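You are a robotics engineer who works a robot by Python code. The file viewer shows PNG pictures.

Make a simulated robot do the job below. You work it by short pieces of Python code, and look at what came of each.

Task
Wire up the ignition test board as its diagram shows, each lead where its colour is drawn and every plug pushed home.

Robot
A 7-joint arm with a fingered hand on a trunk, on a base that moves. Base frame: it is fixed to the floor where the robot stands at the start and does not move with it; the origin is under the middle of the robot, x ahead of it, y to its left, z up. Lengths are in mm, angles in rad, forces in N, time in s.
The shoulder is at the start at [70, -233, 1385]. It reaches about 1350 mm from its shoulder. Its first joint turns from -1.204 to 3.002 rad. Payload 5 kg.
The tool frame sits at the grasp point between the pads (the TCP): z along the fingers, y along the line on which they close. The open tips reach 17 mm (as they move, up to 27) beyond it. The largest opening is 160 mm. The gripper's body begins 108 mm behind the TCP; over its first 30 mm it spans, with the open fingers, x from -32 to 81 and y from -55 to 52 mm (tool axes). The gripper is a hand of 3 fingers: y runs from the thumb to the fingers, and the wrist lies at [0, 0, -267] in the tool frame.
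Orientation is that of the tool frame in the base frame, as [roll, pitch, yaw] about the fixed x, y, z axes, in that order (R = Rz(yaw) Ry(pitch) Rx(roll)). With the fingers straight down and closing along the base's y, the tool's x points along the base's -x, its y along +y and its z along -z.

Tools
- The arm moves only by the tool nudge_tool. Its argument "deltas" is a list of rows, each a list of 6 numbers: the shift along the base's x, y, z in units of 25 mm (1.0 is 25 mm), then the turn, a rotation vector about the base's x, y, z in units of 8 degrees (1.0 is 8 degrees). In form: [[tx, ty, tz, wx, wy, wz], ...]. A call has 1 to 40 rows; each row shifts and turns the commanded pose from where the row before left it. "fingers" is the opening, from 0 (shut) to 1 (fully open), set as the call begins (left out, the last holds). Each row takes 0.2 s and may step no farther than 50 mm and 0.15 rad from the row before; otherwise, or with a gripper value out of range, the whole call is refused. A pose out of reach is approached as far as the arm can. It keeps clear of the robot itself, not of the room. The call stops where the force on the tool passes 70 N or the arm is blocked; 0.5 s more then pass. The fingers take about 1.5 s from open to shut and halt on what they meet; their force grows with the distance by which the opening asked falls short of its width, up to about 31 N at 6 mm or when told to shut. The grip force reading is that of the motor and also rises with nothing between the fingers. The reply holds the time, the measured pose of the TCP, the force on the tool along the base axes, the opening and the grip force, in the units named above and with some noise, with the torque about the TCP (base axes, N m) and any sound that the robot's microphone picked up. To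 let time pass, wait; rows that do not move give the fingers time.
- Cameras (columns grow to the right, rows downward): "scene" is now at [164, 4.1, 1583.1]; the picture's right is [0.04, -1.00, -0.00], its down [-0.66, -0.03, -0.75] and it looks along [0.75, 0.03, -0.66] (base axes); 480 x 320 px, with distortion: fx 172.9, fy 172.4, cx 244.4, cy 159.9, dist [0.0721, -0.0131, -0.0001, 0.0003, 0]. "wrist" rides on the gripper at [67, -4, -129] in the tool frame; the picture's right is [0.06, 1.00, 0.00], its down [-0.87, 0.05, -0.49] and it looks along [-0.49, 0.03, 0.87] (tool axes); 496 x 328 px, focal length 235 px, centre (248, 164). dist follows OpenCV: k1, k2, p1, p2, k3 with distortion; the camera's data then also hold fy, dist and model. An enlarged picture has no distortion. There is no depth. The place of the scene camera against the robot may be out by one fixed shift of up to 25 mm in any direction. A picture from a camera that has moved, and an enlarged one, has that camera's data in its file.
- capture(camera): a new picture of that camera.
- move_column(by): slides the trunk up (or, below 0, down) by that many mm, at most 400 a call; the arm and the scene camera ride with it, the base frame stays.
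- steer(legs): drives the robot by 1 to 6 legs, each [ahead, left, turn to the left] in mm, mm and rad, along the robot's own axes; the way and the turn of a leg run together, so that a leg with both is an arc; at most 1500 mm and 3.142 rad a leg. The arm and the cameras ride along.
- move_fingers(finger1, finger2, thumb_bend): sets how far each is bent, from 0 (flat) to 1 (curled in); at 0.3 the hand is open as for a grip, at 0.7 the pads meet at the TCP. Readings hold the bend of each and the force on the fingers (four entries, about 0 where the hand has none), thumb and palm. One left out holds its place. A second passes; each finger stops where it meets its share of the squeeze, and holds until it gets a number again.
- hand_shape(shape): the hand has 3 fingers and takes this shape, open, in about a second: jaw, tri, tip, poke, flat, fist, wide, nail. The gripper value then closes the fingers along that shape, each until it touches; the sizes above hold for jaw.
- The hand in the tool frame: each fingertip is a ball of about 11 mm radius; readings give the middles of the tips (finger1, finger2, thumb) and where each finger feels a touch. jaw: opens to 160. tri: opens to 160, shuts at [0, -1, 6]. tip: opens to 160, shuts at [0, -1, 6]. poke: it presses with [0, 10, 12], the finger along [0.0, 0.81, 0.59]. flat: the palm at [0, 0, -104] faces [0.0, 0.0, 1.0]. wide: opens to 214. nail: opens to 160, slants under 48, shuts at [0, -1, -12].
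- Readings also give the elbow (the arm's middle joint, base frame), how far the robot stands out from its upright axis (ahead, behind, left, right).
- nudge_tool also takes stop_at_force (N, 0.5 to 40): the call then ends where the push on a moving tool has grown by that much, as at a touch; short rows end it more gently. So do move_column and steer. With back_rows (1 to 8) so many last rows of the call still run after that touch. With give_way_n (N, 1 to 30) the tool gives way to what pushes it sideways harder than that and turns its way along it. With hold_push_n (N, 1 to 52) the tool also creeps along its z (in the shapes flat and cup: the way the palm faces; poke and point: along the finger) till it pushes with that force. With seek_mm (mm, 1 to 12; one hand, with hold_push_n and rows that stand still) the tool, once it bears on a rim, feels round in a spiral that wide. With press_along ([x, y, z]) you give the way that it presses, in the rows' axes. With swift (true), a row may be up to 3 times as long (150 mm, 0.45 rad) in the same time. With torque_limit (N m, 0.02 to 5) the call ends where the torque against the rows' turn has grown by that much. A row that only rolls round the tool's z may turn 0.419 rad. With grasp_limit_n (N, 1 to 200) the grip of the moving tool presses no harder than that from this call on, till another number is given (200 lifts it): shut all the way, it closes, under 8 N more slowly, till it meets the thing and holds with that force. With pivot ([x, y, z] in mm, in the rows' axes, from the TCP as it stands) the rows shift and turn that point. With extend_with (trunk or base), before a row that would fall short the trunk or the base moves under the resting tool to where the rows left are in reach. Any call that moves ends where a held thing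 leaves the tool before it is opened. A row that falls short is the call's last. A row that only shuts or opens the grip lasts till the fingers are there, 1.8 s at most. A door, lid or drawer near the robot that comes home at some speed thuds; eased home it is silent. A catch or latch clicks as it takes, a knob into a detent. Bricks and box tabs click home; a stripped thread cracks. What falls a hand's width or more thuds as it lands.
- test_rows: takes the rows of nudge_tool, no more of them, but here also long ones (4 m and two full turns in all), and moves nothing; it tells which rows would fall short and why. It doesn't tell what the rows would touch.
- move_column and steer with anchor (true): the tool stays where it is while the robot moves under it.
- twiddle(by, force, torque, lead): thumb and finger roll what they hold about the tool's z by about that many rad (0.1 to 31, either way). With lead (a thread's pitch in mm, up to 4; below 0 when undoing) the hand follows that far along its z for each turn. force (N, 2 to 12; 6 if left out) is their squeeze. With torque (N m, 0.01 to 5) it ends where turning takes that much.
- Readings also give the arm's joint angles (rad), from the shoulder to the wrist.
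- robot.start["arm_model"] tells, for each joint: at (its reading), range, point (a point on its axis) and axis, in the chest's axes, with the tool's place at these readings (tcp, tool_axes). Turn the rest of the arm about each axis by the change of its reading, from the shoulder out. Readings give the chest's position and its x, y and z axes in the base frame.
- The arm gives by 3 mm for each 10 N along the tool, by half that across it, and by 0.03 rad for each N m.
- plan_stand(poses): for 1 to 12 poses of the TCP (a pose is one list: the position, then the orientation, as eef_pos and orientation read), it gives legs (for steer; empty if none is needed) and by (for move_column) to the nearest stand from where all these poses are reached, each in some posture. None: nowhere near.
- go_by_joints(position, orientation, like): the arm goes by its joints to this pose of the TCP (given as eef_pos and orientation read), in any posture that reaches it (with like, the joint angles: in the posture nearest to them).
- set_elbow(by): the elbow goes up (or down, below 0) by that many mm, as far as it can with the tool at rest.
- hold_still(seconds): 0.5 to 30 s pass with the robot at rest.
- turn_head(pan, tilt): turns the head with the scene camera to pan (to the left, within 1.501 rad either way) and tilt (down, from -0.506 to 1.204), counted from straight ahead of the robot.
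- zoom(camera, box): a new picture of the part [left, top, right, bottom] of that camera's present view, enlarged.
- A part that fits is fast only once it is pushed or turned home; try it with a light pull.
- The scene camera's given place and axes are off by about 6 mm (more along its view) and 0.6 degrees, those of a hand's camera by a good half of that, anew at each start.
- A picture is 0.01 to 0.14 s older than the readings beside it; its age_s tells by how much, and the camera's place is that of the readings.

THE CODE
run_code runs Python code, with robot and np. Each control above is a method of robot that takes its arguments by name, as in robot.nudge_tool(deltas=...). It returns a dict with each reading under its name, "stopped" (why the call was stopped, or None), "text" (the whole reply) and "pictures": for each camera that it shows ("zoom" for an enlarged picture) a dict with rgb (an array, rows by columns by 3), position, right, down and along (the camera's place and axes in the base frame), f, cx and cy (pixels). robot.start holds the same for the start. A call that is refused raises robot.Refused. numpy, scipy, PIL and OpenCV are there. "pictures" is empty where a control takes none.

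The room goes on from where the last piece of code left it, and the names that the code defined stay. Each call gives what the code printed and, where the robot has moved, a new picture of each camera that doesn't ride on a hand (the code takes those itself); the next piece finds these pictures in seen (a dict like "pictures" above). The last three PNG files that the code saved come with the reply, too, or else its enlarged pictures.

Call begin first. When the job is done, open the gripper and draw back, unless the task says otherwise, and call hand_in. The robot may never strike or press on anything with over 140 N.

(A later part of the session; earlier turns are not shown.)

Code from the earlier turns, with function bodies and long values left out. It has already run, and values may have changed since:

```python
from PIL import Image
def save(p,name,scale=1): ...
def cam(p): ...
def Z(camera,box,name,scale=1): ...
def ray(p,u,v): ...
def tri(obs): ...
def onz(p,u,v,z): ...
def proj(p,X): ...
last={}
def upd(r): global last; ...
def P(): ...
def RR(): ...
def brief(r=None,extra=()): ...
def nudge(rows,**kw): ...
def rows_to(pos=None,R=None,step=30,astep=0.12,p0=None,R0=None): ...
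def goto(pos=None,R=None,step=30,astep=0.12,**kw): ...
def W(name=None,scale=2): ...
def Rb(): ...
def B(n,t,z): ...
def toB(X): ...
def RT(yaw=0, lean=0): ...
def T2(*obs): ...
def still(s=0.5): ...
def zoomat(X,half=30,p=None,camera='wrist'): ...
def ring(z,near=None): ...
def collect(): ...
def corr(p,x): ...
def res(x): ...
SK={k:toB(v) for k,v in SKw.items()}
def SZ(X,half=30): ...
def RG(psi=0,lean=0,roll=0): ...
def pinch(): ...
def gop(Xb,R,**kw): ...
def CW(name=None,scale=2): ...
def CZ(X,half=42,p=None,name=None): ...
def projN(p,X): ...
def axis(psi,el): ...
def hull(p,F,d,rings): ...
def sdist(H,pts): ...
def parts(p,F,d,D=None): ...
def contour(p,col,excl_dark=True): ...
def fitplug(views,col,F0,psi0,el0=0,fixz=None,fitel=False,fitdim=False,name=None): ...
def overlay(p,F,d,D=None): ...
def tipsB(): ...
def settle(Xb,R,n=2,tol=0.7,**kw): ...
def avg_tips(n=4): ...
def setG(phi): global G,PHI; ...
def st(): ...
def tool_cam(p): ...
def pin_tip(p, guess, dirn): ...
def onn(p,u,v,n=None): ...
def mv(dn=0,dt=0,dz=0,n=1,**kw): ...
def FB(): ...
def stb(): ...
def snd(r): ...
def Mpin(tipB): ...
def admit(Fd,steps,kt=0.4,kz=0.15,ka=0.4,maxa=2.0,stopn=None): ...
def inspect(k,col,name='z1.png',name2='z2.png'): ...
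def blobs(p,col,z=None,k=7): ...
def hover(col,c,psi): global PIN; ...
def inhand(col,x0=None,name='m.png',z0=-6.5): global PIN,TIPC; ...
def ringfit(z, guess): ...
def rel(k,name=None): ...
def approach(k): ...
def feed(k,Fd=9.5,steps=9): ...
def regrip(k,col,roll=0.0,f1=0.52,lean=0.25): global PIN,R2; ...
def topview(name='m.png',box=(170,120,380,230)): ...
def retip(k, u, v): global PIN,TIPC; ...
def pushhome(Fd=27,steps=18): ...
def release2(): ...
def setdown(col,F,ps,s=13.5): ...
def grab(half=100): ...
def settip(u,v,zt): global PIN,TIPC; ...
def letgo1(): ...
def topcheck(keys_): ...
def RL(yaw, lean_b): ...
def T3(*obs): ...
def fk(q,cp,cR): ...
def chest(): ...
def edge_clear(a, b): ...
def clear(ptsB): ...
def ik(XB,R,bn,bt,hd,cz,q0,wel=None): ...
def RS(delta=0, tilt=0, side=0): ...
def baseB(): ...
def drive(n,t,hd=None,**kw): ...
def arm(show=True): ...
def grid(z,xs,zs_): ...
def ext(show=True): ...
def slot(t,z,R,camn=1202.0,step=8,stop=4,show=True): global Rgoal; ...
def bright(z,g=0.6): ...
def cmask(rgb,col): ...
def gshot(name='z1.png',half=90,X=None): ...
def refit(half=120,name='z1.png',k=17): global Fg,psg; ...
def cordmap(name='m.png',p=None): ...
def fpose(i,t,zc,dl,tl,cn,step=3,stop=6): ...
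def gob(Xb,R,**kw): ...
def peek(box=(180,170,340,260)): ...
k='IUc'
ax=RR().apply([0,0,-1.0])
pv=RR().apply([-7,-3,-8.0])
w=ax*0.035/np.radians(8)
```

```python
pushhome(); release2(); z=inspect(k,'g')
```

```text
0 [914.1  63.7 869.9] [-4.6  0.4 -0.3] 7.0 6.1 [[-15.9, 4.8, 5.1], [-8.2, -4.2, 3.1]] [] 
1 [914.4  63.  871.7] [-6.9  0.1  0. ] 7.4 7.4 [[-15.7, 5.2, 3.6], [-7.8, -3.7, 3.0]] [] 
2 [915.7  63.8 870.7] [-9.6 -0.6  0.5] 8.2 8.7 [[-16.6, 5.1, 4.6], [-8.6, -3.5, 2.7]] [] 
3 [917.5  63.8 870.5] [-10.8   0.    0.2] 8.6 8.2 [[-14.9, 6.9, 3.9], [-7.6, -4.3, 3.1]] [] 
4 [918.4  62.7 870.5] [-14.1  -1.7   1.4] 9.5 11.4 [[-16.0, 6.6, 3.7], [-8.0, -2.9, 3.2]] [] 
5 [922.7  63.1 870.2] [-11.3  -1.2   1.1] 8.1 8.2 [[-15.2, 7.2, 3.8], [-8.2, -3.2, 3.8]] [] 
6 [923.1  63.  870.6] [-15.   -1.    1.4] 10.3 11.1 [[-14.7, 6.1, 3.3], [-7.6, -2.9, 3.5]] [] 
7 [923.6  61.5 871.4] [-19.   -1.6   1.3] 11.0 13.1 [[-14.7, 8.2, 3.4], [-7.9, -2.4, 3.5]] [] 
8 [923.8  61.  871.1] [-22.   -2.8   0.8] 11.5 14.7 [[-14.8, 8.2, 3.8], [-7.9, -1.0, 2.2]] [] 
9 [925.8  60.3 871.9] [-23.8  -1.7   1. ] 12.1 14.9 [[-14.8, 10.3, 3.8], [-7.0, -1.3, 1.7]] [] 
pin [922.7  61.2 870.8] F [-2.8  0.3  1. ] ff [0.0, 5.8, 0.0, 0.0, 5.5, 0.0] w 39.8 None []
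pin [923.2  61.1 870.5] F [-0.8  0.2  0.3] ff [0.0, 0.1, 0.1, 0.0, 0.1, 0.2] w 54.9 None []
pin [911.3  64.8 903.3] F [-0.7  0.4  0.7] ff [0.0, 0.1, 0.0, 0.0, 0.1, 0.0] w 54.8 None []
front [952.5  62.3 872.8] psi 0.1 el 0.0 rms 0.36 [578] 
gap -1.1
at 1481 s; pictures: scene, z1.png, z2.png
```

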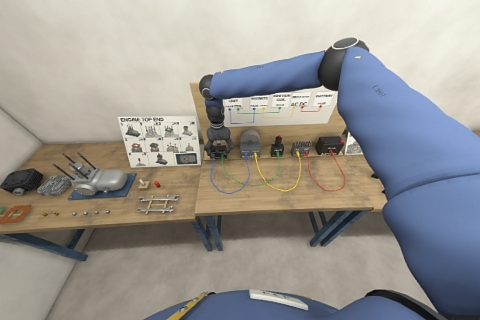

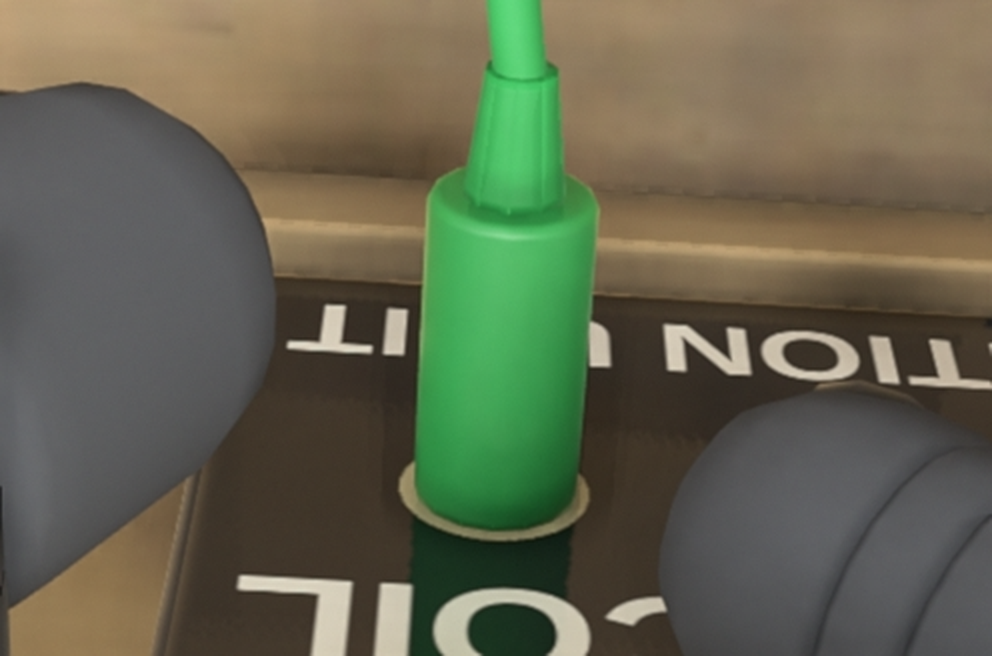

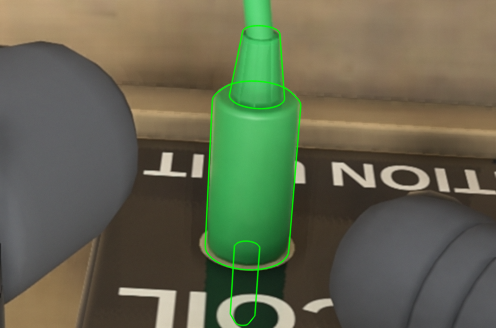

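```python
goto(B(830,40,1000),RT(0,0),step=20)
upd(robot.hand_shape(shape='jaw')); nudge([[0]*6]*5,fingers=0.5)
goto(None,RT(1.57,0),astep=0.12); goto(None,RT(3.1,0),astep=0.12); arm()
ims=topcheck(['IUp','IUc','Mp','Mc','feed','AC','DC','plus']); arm()
Image.fromarray(np.vstack([np.hstack(ims[:2]),np.hstack(ims[2:4])])).resize((1488,984),Image.LANCZOS).save('m.png')
Image.fromarray(np.vstack([np.hstack(ims[4:6]),np.hstack(ims[6:])])).resize((1488,984),Image.LANCZOS).save('m2.png')
```

```text
tcp [ 829.2   39.1 1000.1] j6 [ 827.7   37.2 1266.8] j5 [ 802.1   35.1 1357.5] el [ 708.  -296.2 1608.7] {'fore': 231, 'wrist': 183, 'upper': 436, 'wall': 339} [1.99, 0.129, -2.244, 1.801, -0.883, 0.269, -1.477] F [-0.1  0.5 -0.8] 
tcp [ 879.8 -577.9  929.7] j6 [ 877.5 -578.5 1196.4] j5 [ 870.8 -569.1 1289.9] el [ 500.4 -715.1 1451. ] {'fore': 143, 'wrist': 132, 'upper': 522, 'wall': 290} [1.817, 1.018, -2.175, 1.576, -1.171, 0.119, -2.594] F [0.3 0.2 0. ]
at 1509 s; pictures: scene, m.png, m2.png
```

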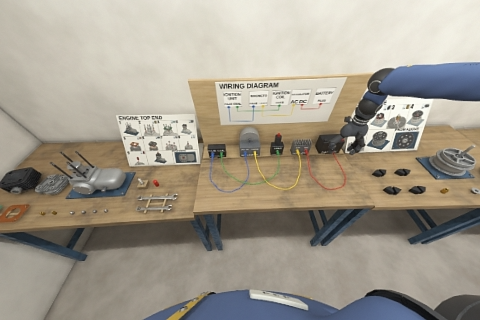

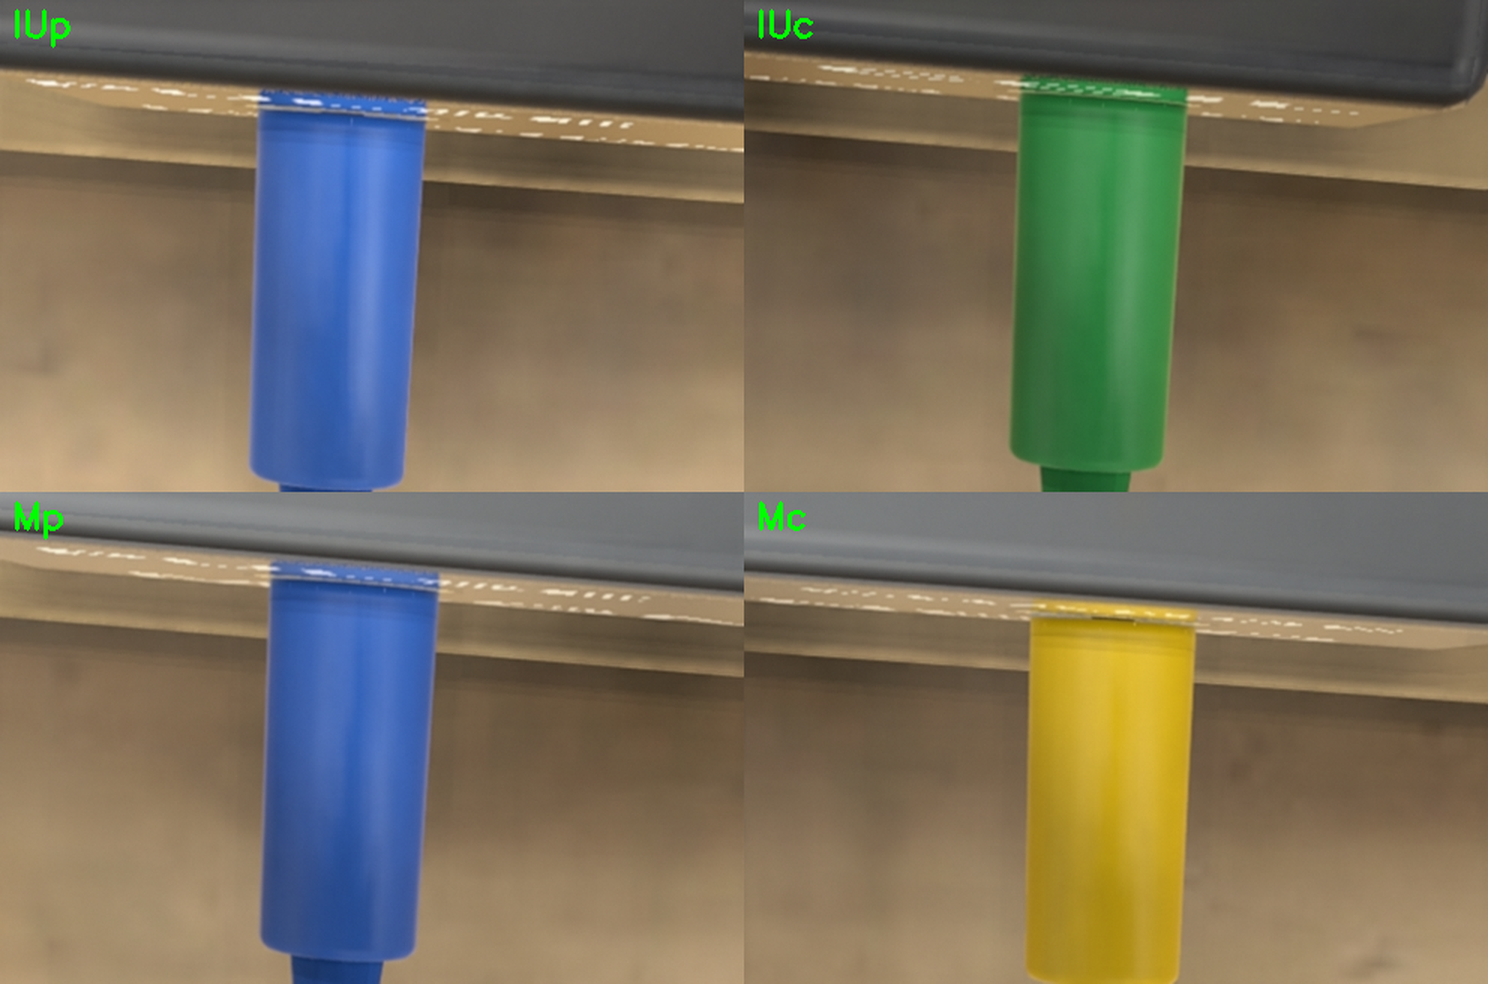

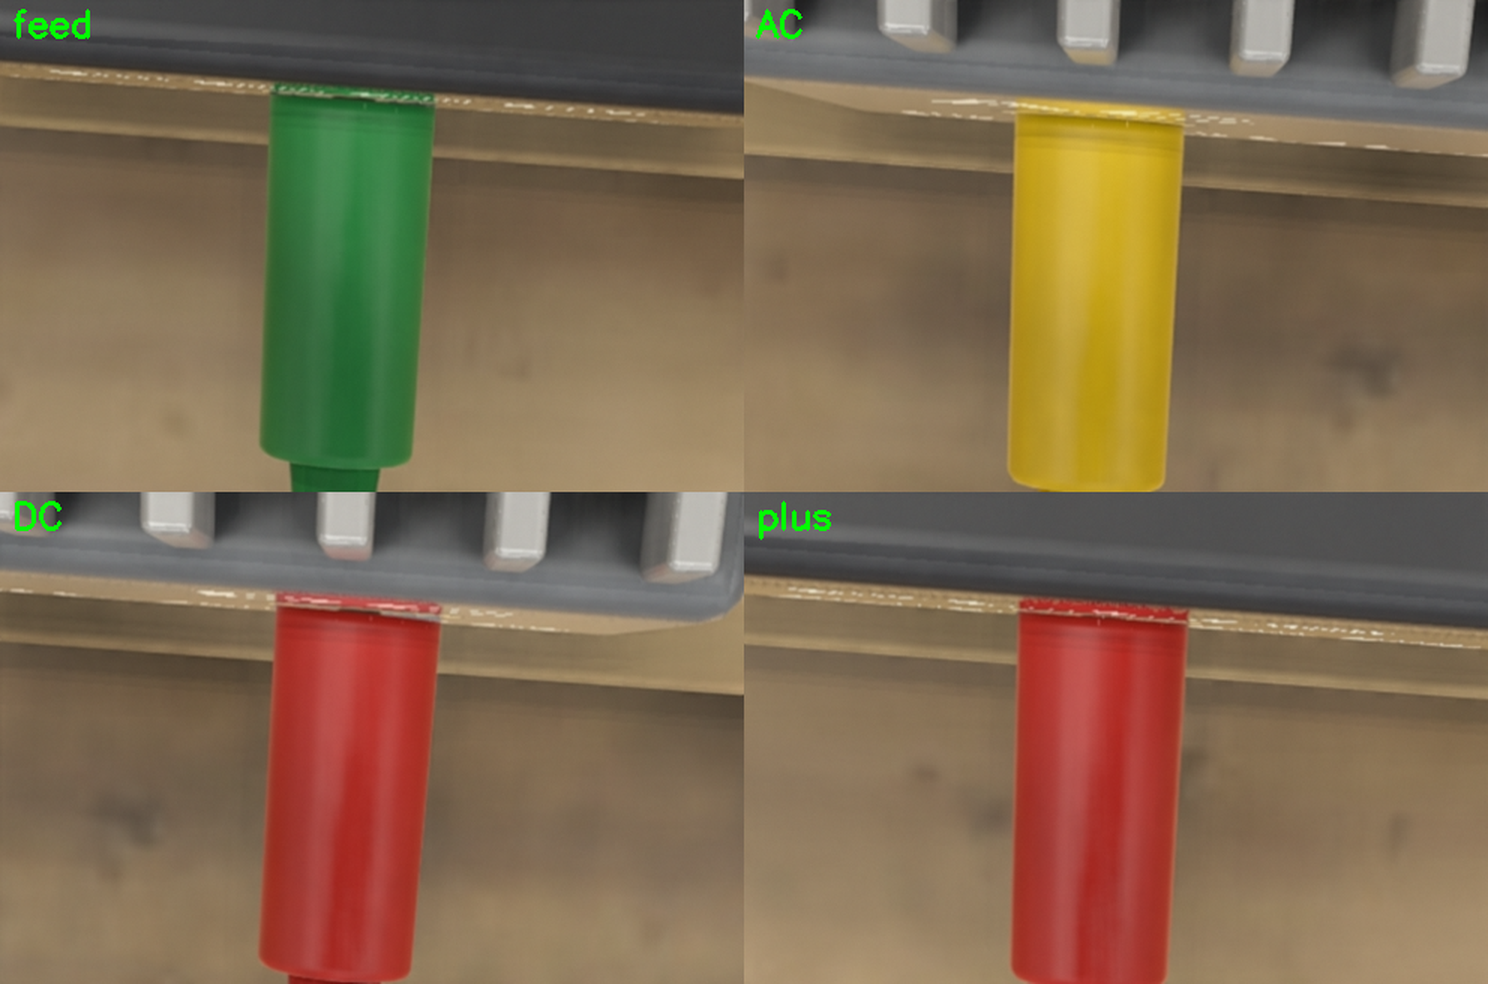

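```python
goto(B(760,-578,1050),RT(3.1,0),step=25)
goto(B(640,-600,1100),RT(1.6,0.2),step=25,astep=0.12)
nudge([[0]*6]*8,fingers=1.0); still(1.0); arm()
upd(robot.turn_head(pan=-0.2,tilt=0.7))
p=robot.capture(camera='scene')['pictures']['scene']
uv=np.array([proj(p,B(*X)) for X in [(1050,200,1250),(1050,-660,1250),(680,200,820),(680,-660,820)]])
l,t=uv.min(0); r_,b=uv.max(0); print(l,t,r_,b)
z=robot.zoom(camera='scene',box=[int(l),int(t),int(r_),int(b)])['pictures']['zoom']; save(z,'z1.png',3)
uv=np.array([proj(p,B(*X)) for X in [(1050,130,1230),(1050,-560,1230),(1050,130,960),(1050,-560,960)]])
l,t=uv.min(0); r_,b=uv.max(0)
z=robot.zoom(camera='scene',box=[int(l),int(t),int(r_),int(b)])['pictures']['zoom']; save(z,'z2.png',3)
uv=np.array([proj(p,B(*X)) for X in [(950,170,930),(950,-640,930),(900,170,820),(900,-640,820)]])
l,t=uv.min(0); r_,b=uv.max(0); m=(l+r_)/2
zs=[robot.zoom(camera='scene',box=[int(a),int(t),int(a)+int((r_-l)/2)+4,int(b)])['pictures']['zoom']['rgb'] for a in (l,m-4)]
im=Image.fromarray(np.vstack(zs)); im.resize((im.width*2,im.height*2),Image.LANCZOS).save('m.png')
```

```text
tcp [ 663.5 -596.7 1092.2] j6 [ 670.9 -640.6 1355.2] j5 [ 660.  -633.4 1448.5] el [ 271.6 -802.1 1466.9] {'fore': 399, 'wrist': 356, 'upper': 744, 'wall': 496} [2.574, 1.408, -2.557, 2.005, -1.466, 0.281, -1.319] F [0.1 0.1 0.1] 
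154.62017926481627 99.45776578275861 345.4245723920658 241.9368576931746
at 1518 s; pictures: scene, z1.png, z2.png, m.png
```

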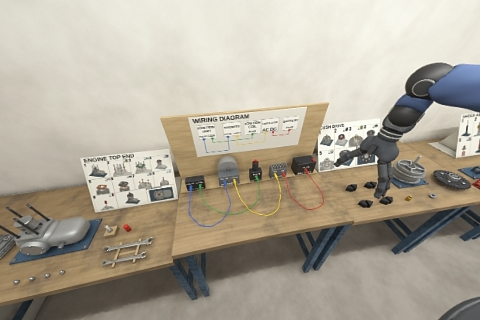

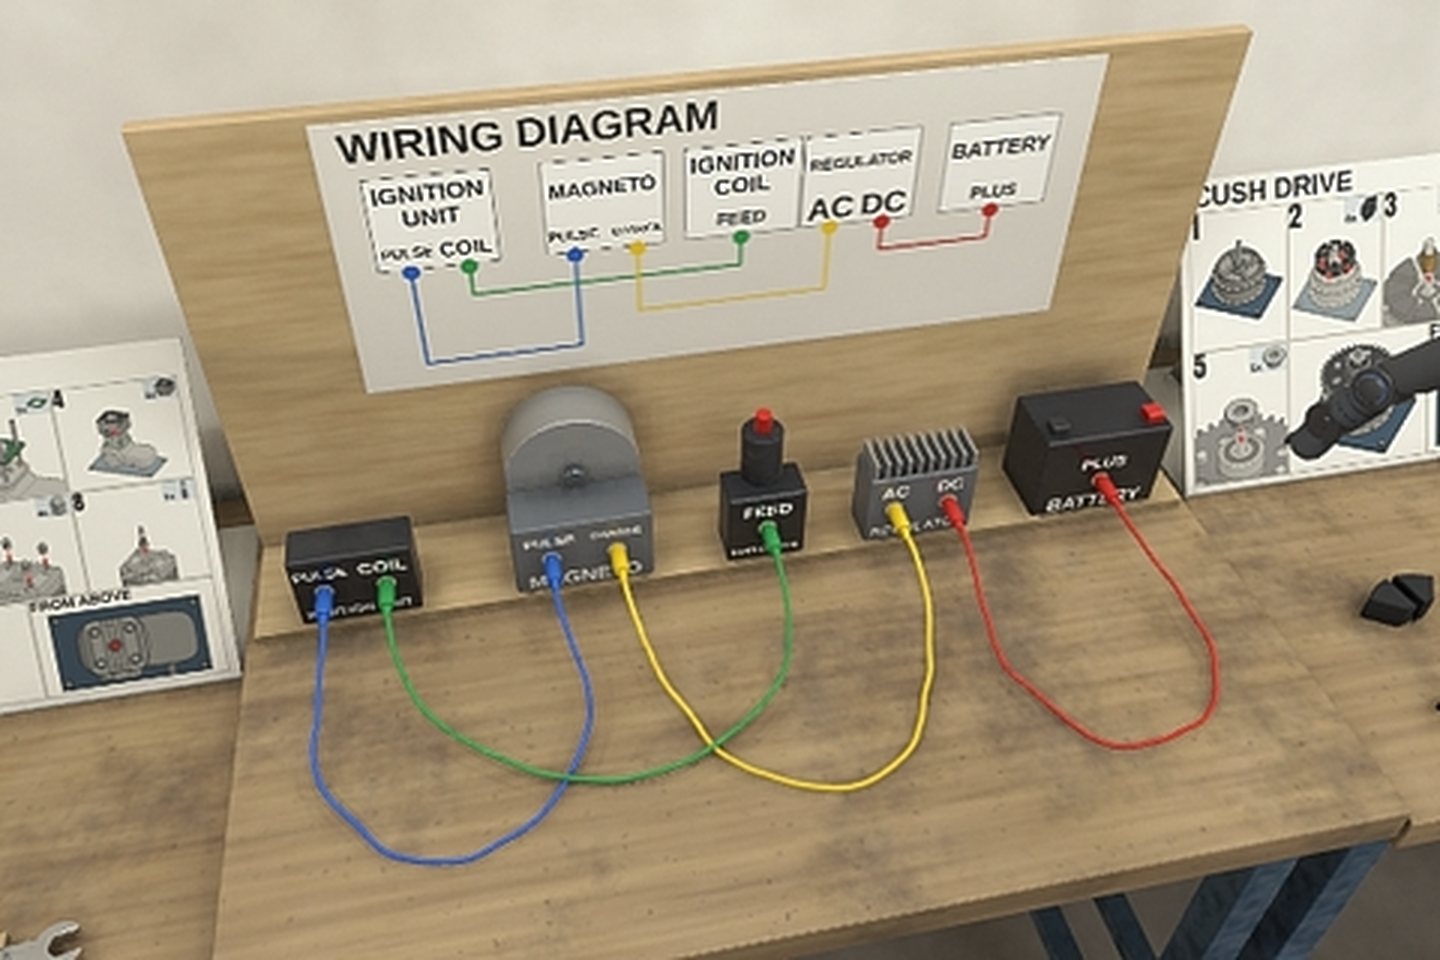

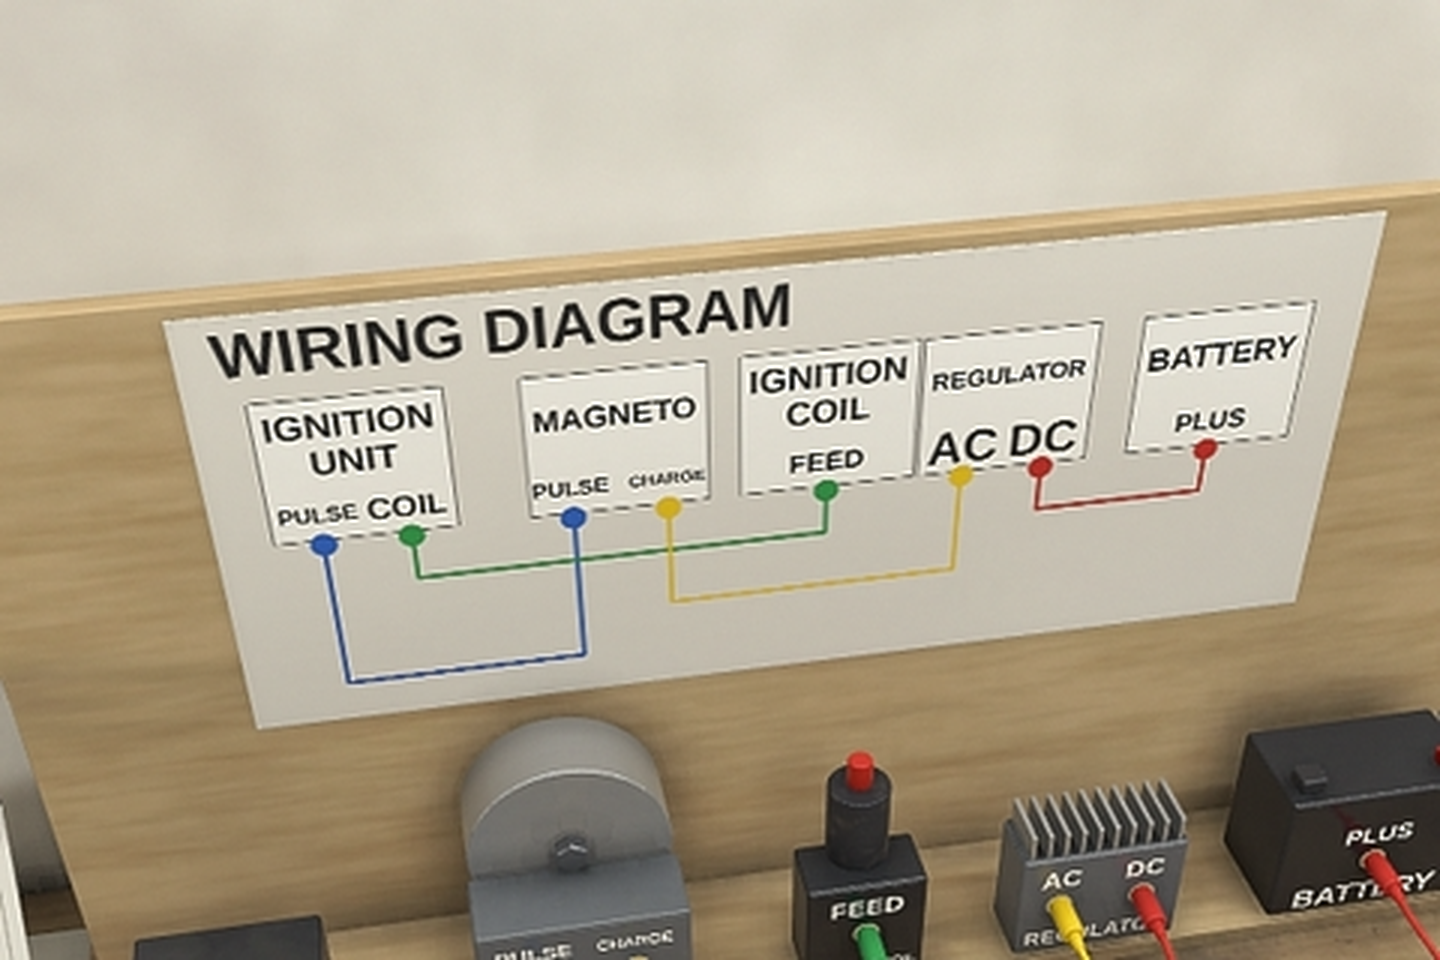

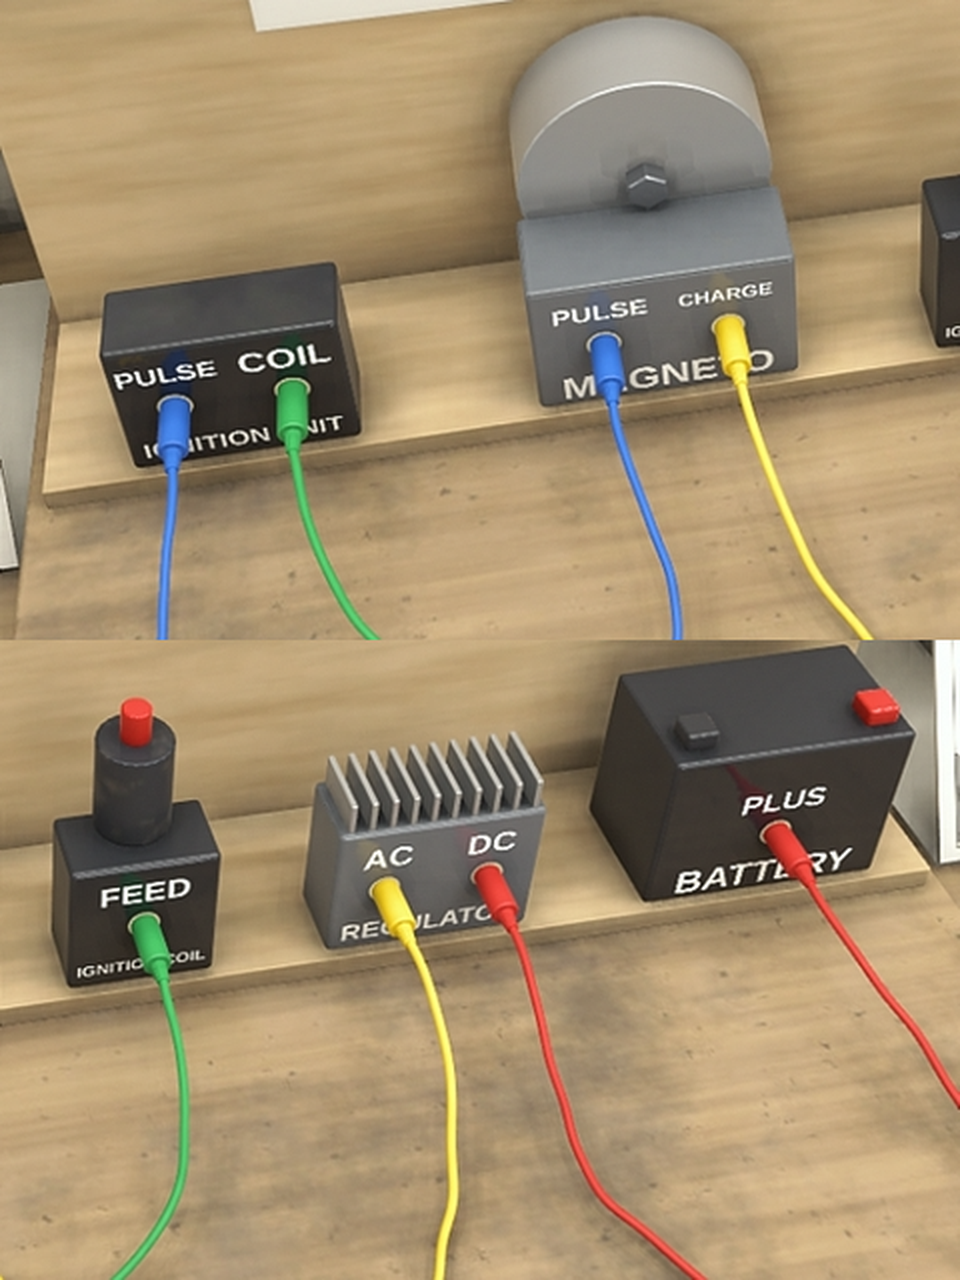

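Request:
hand_in()

```text
Handed in.
```

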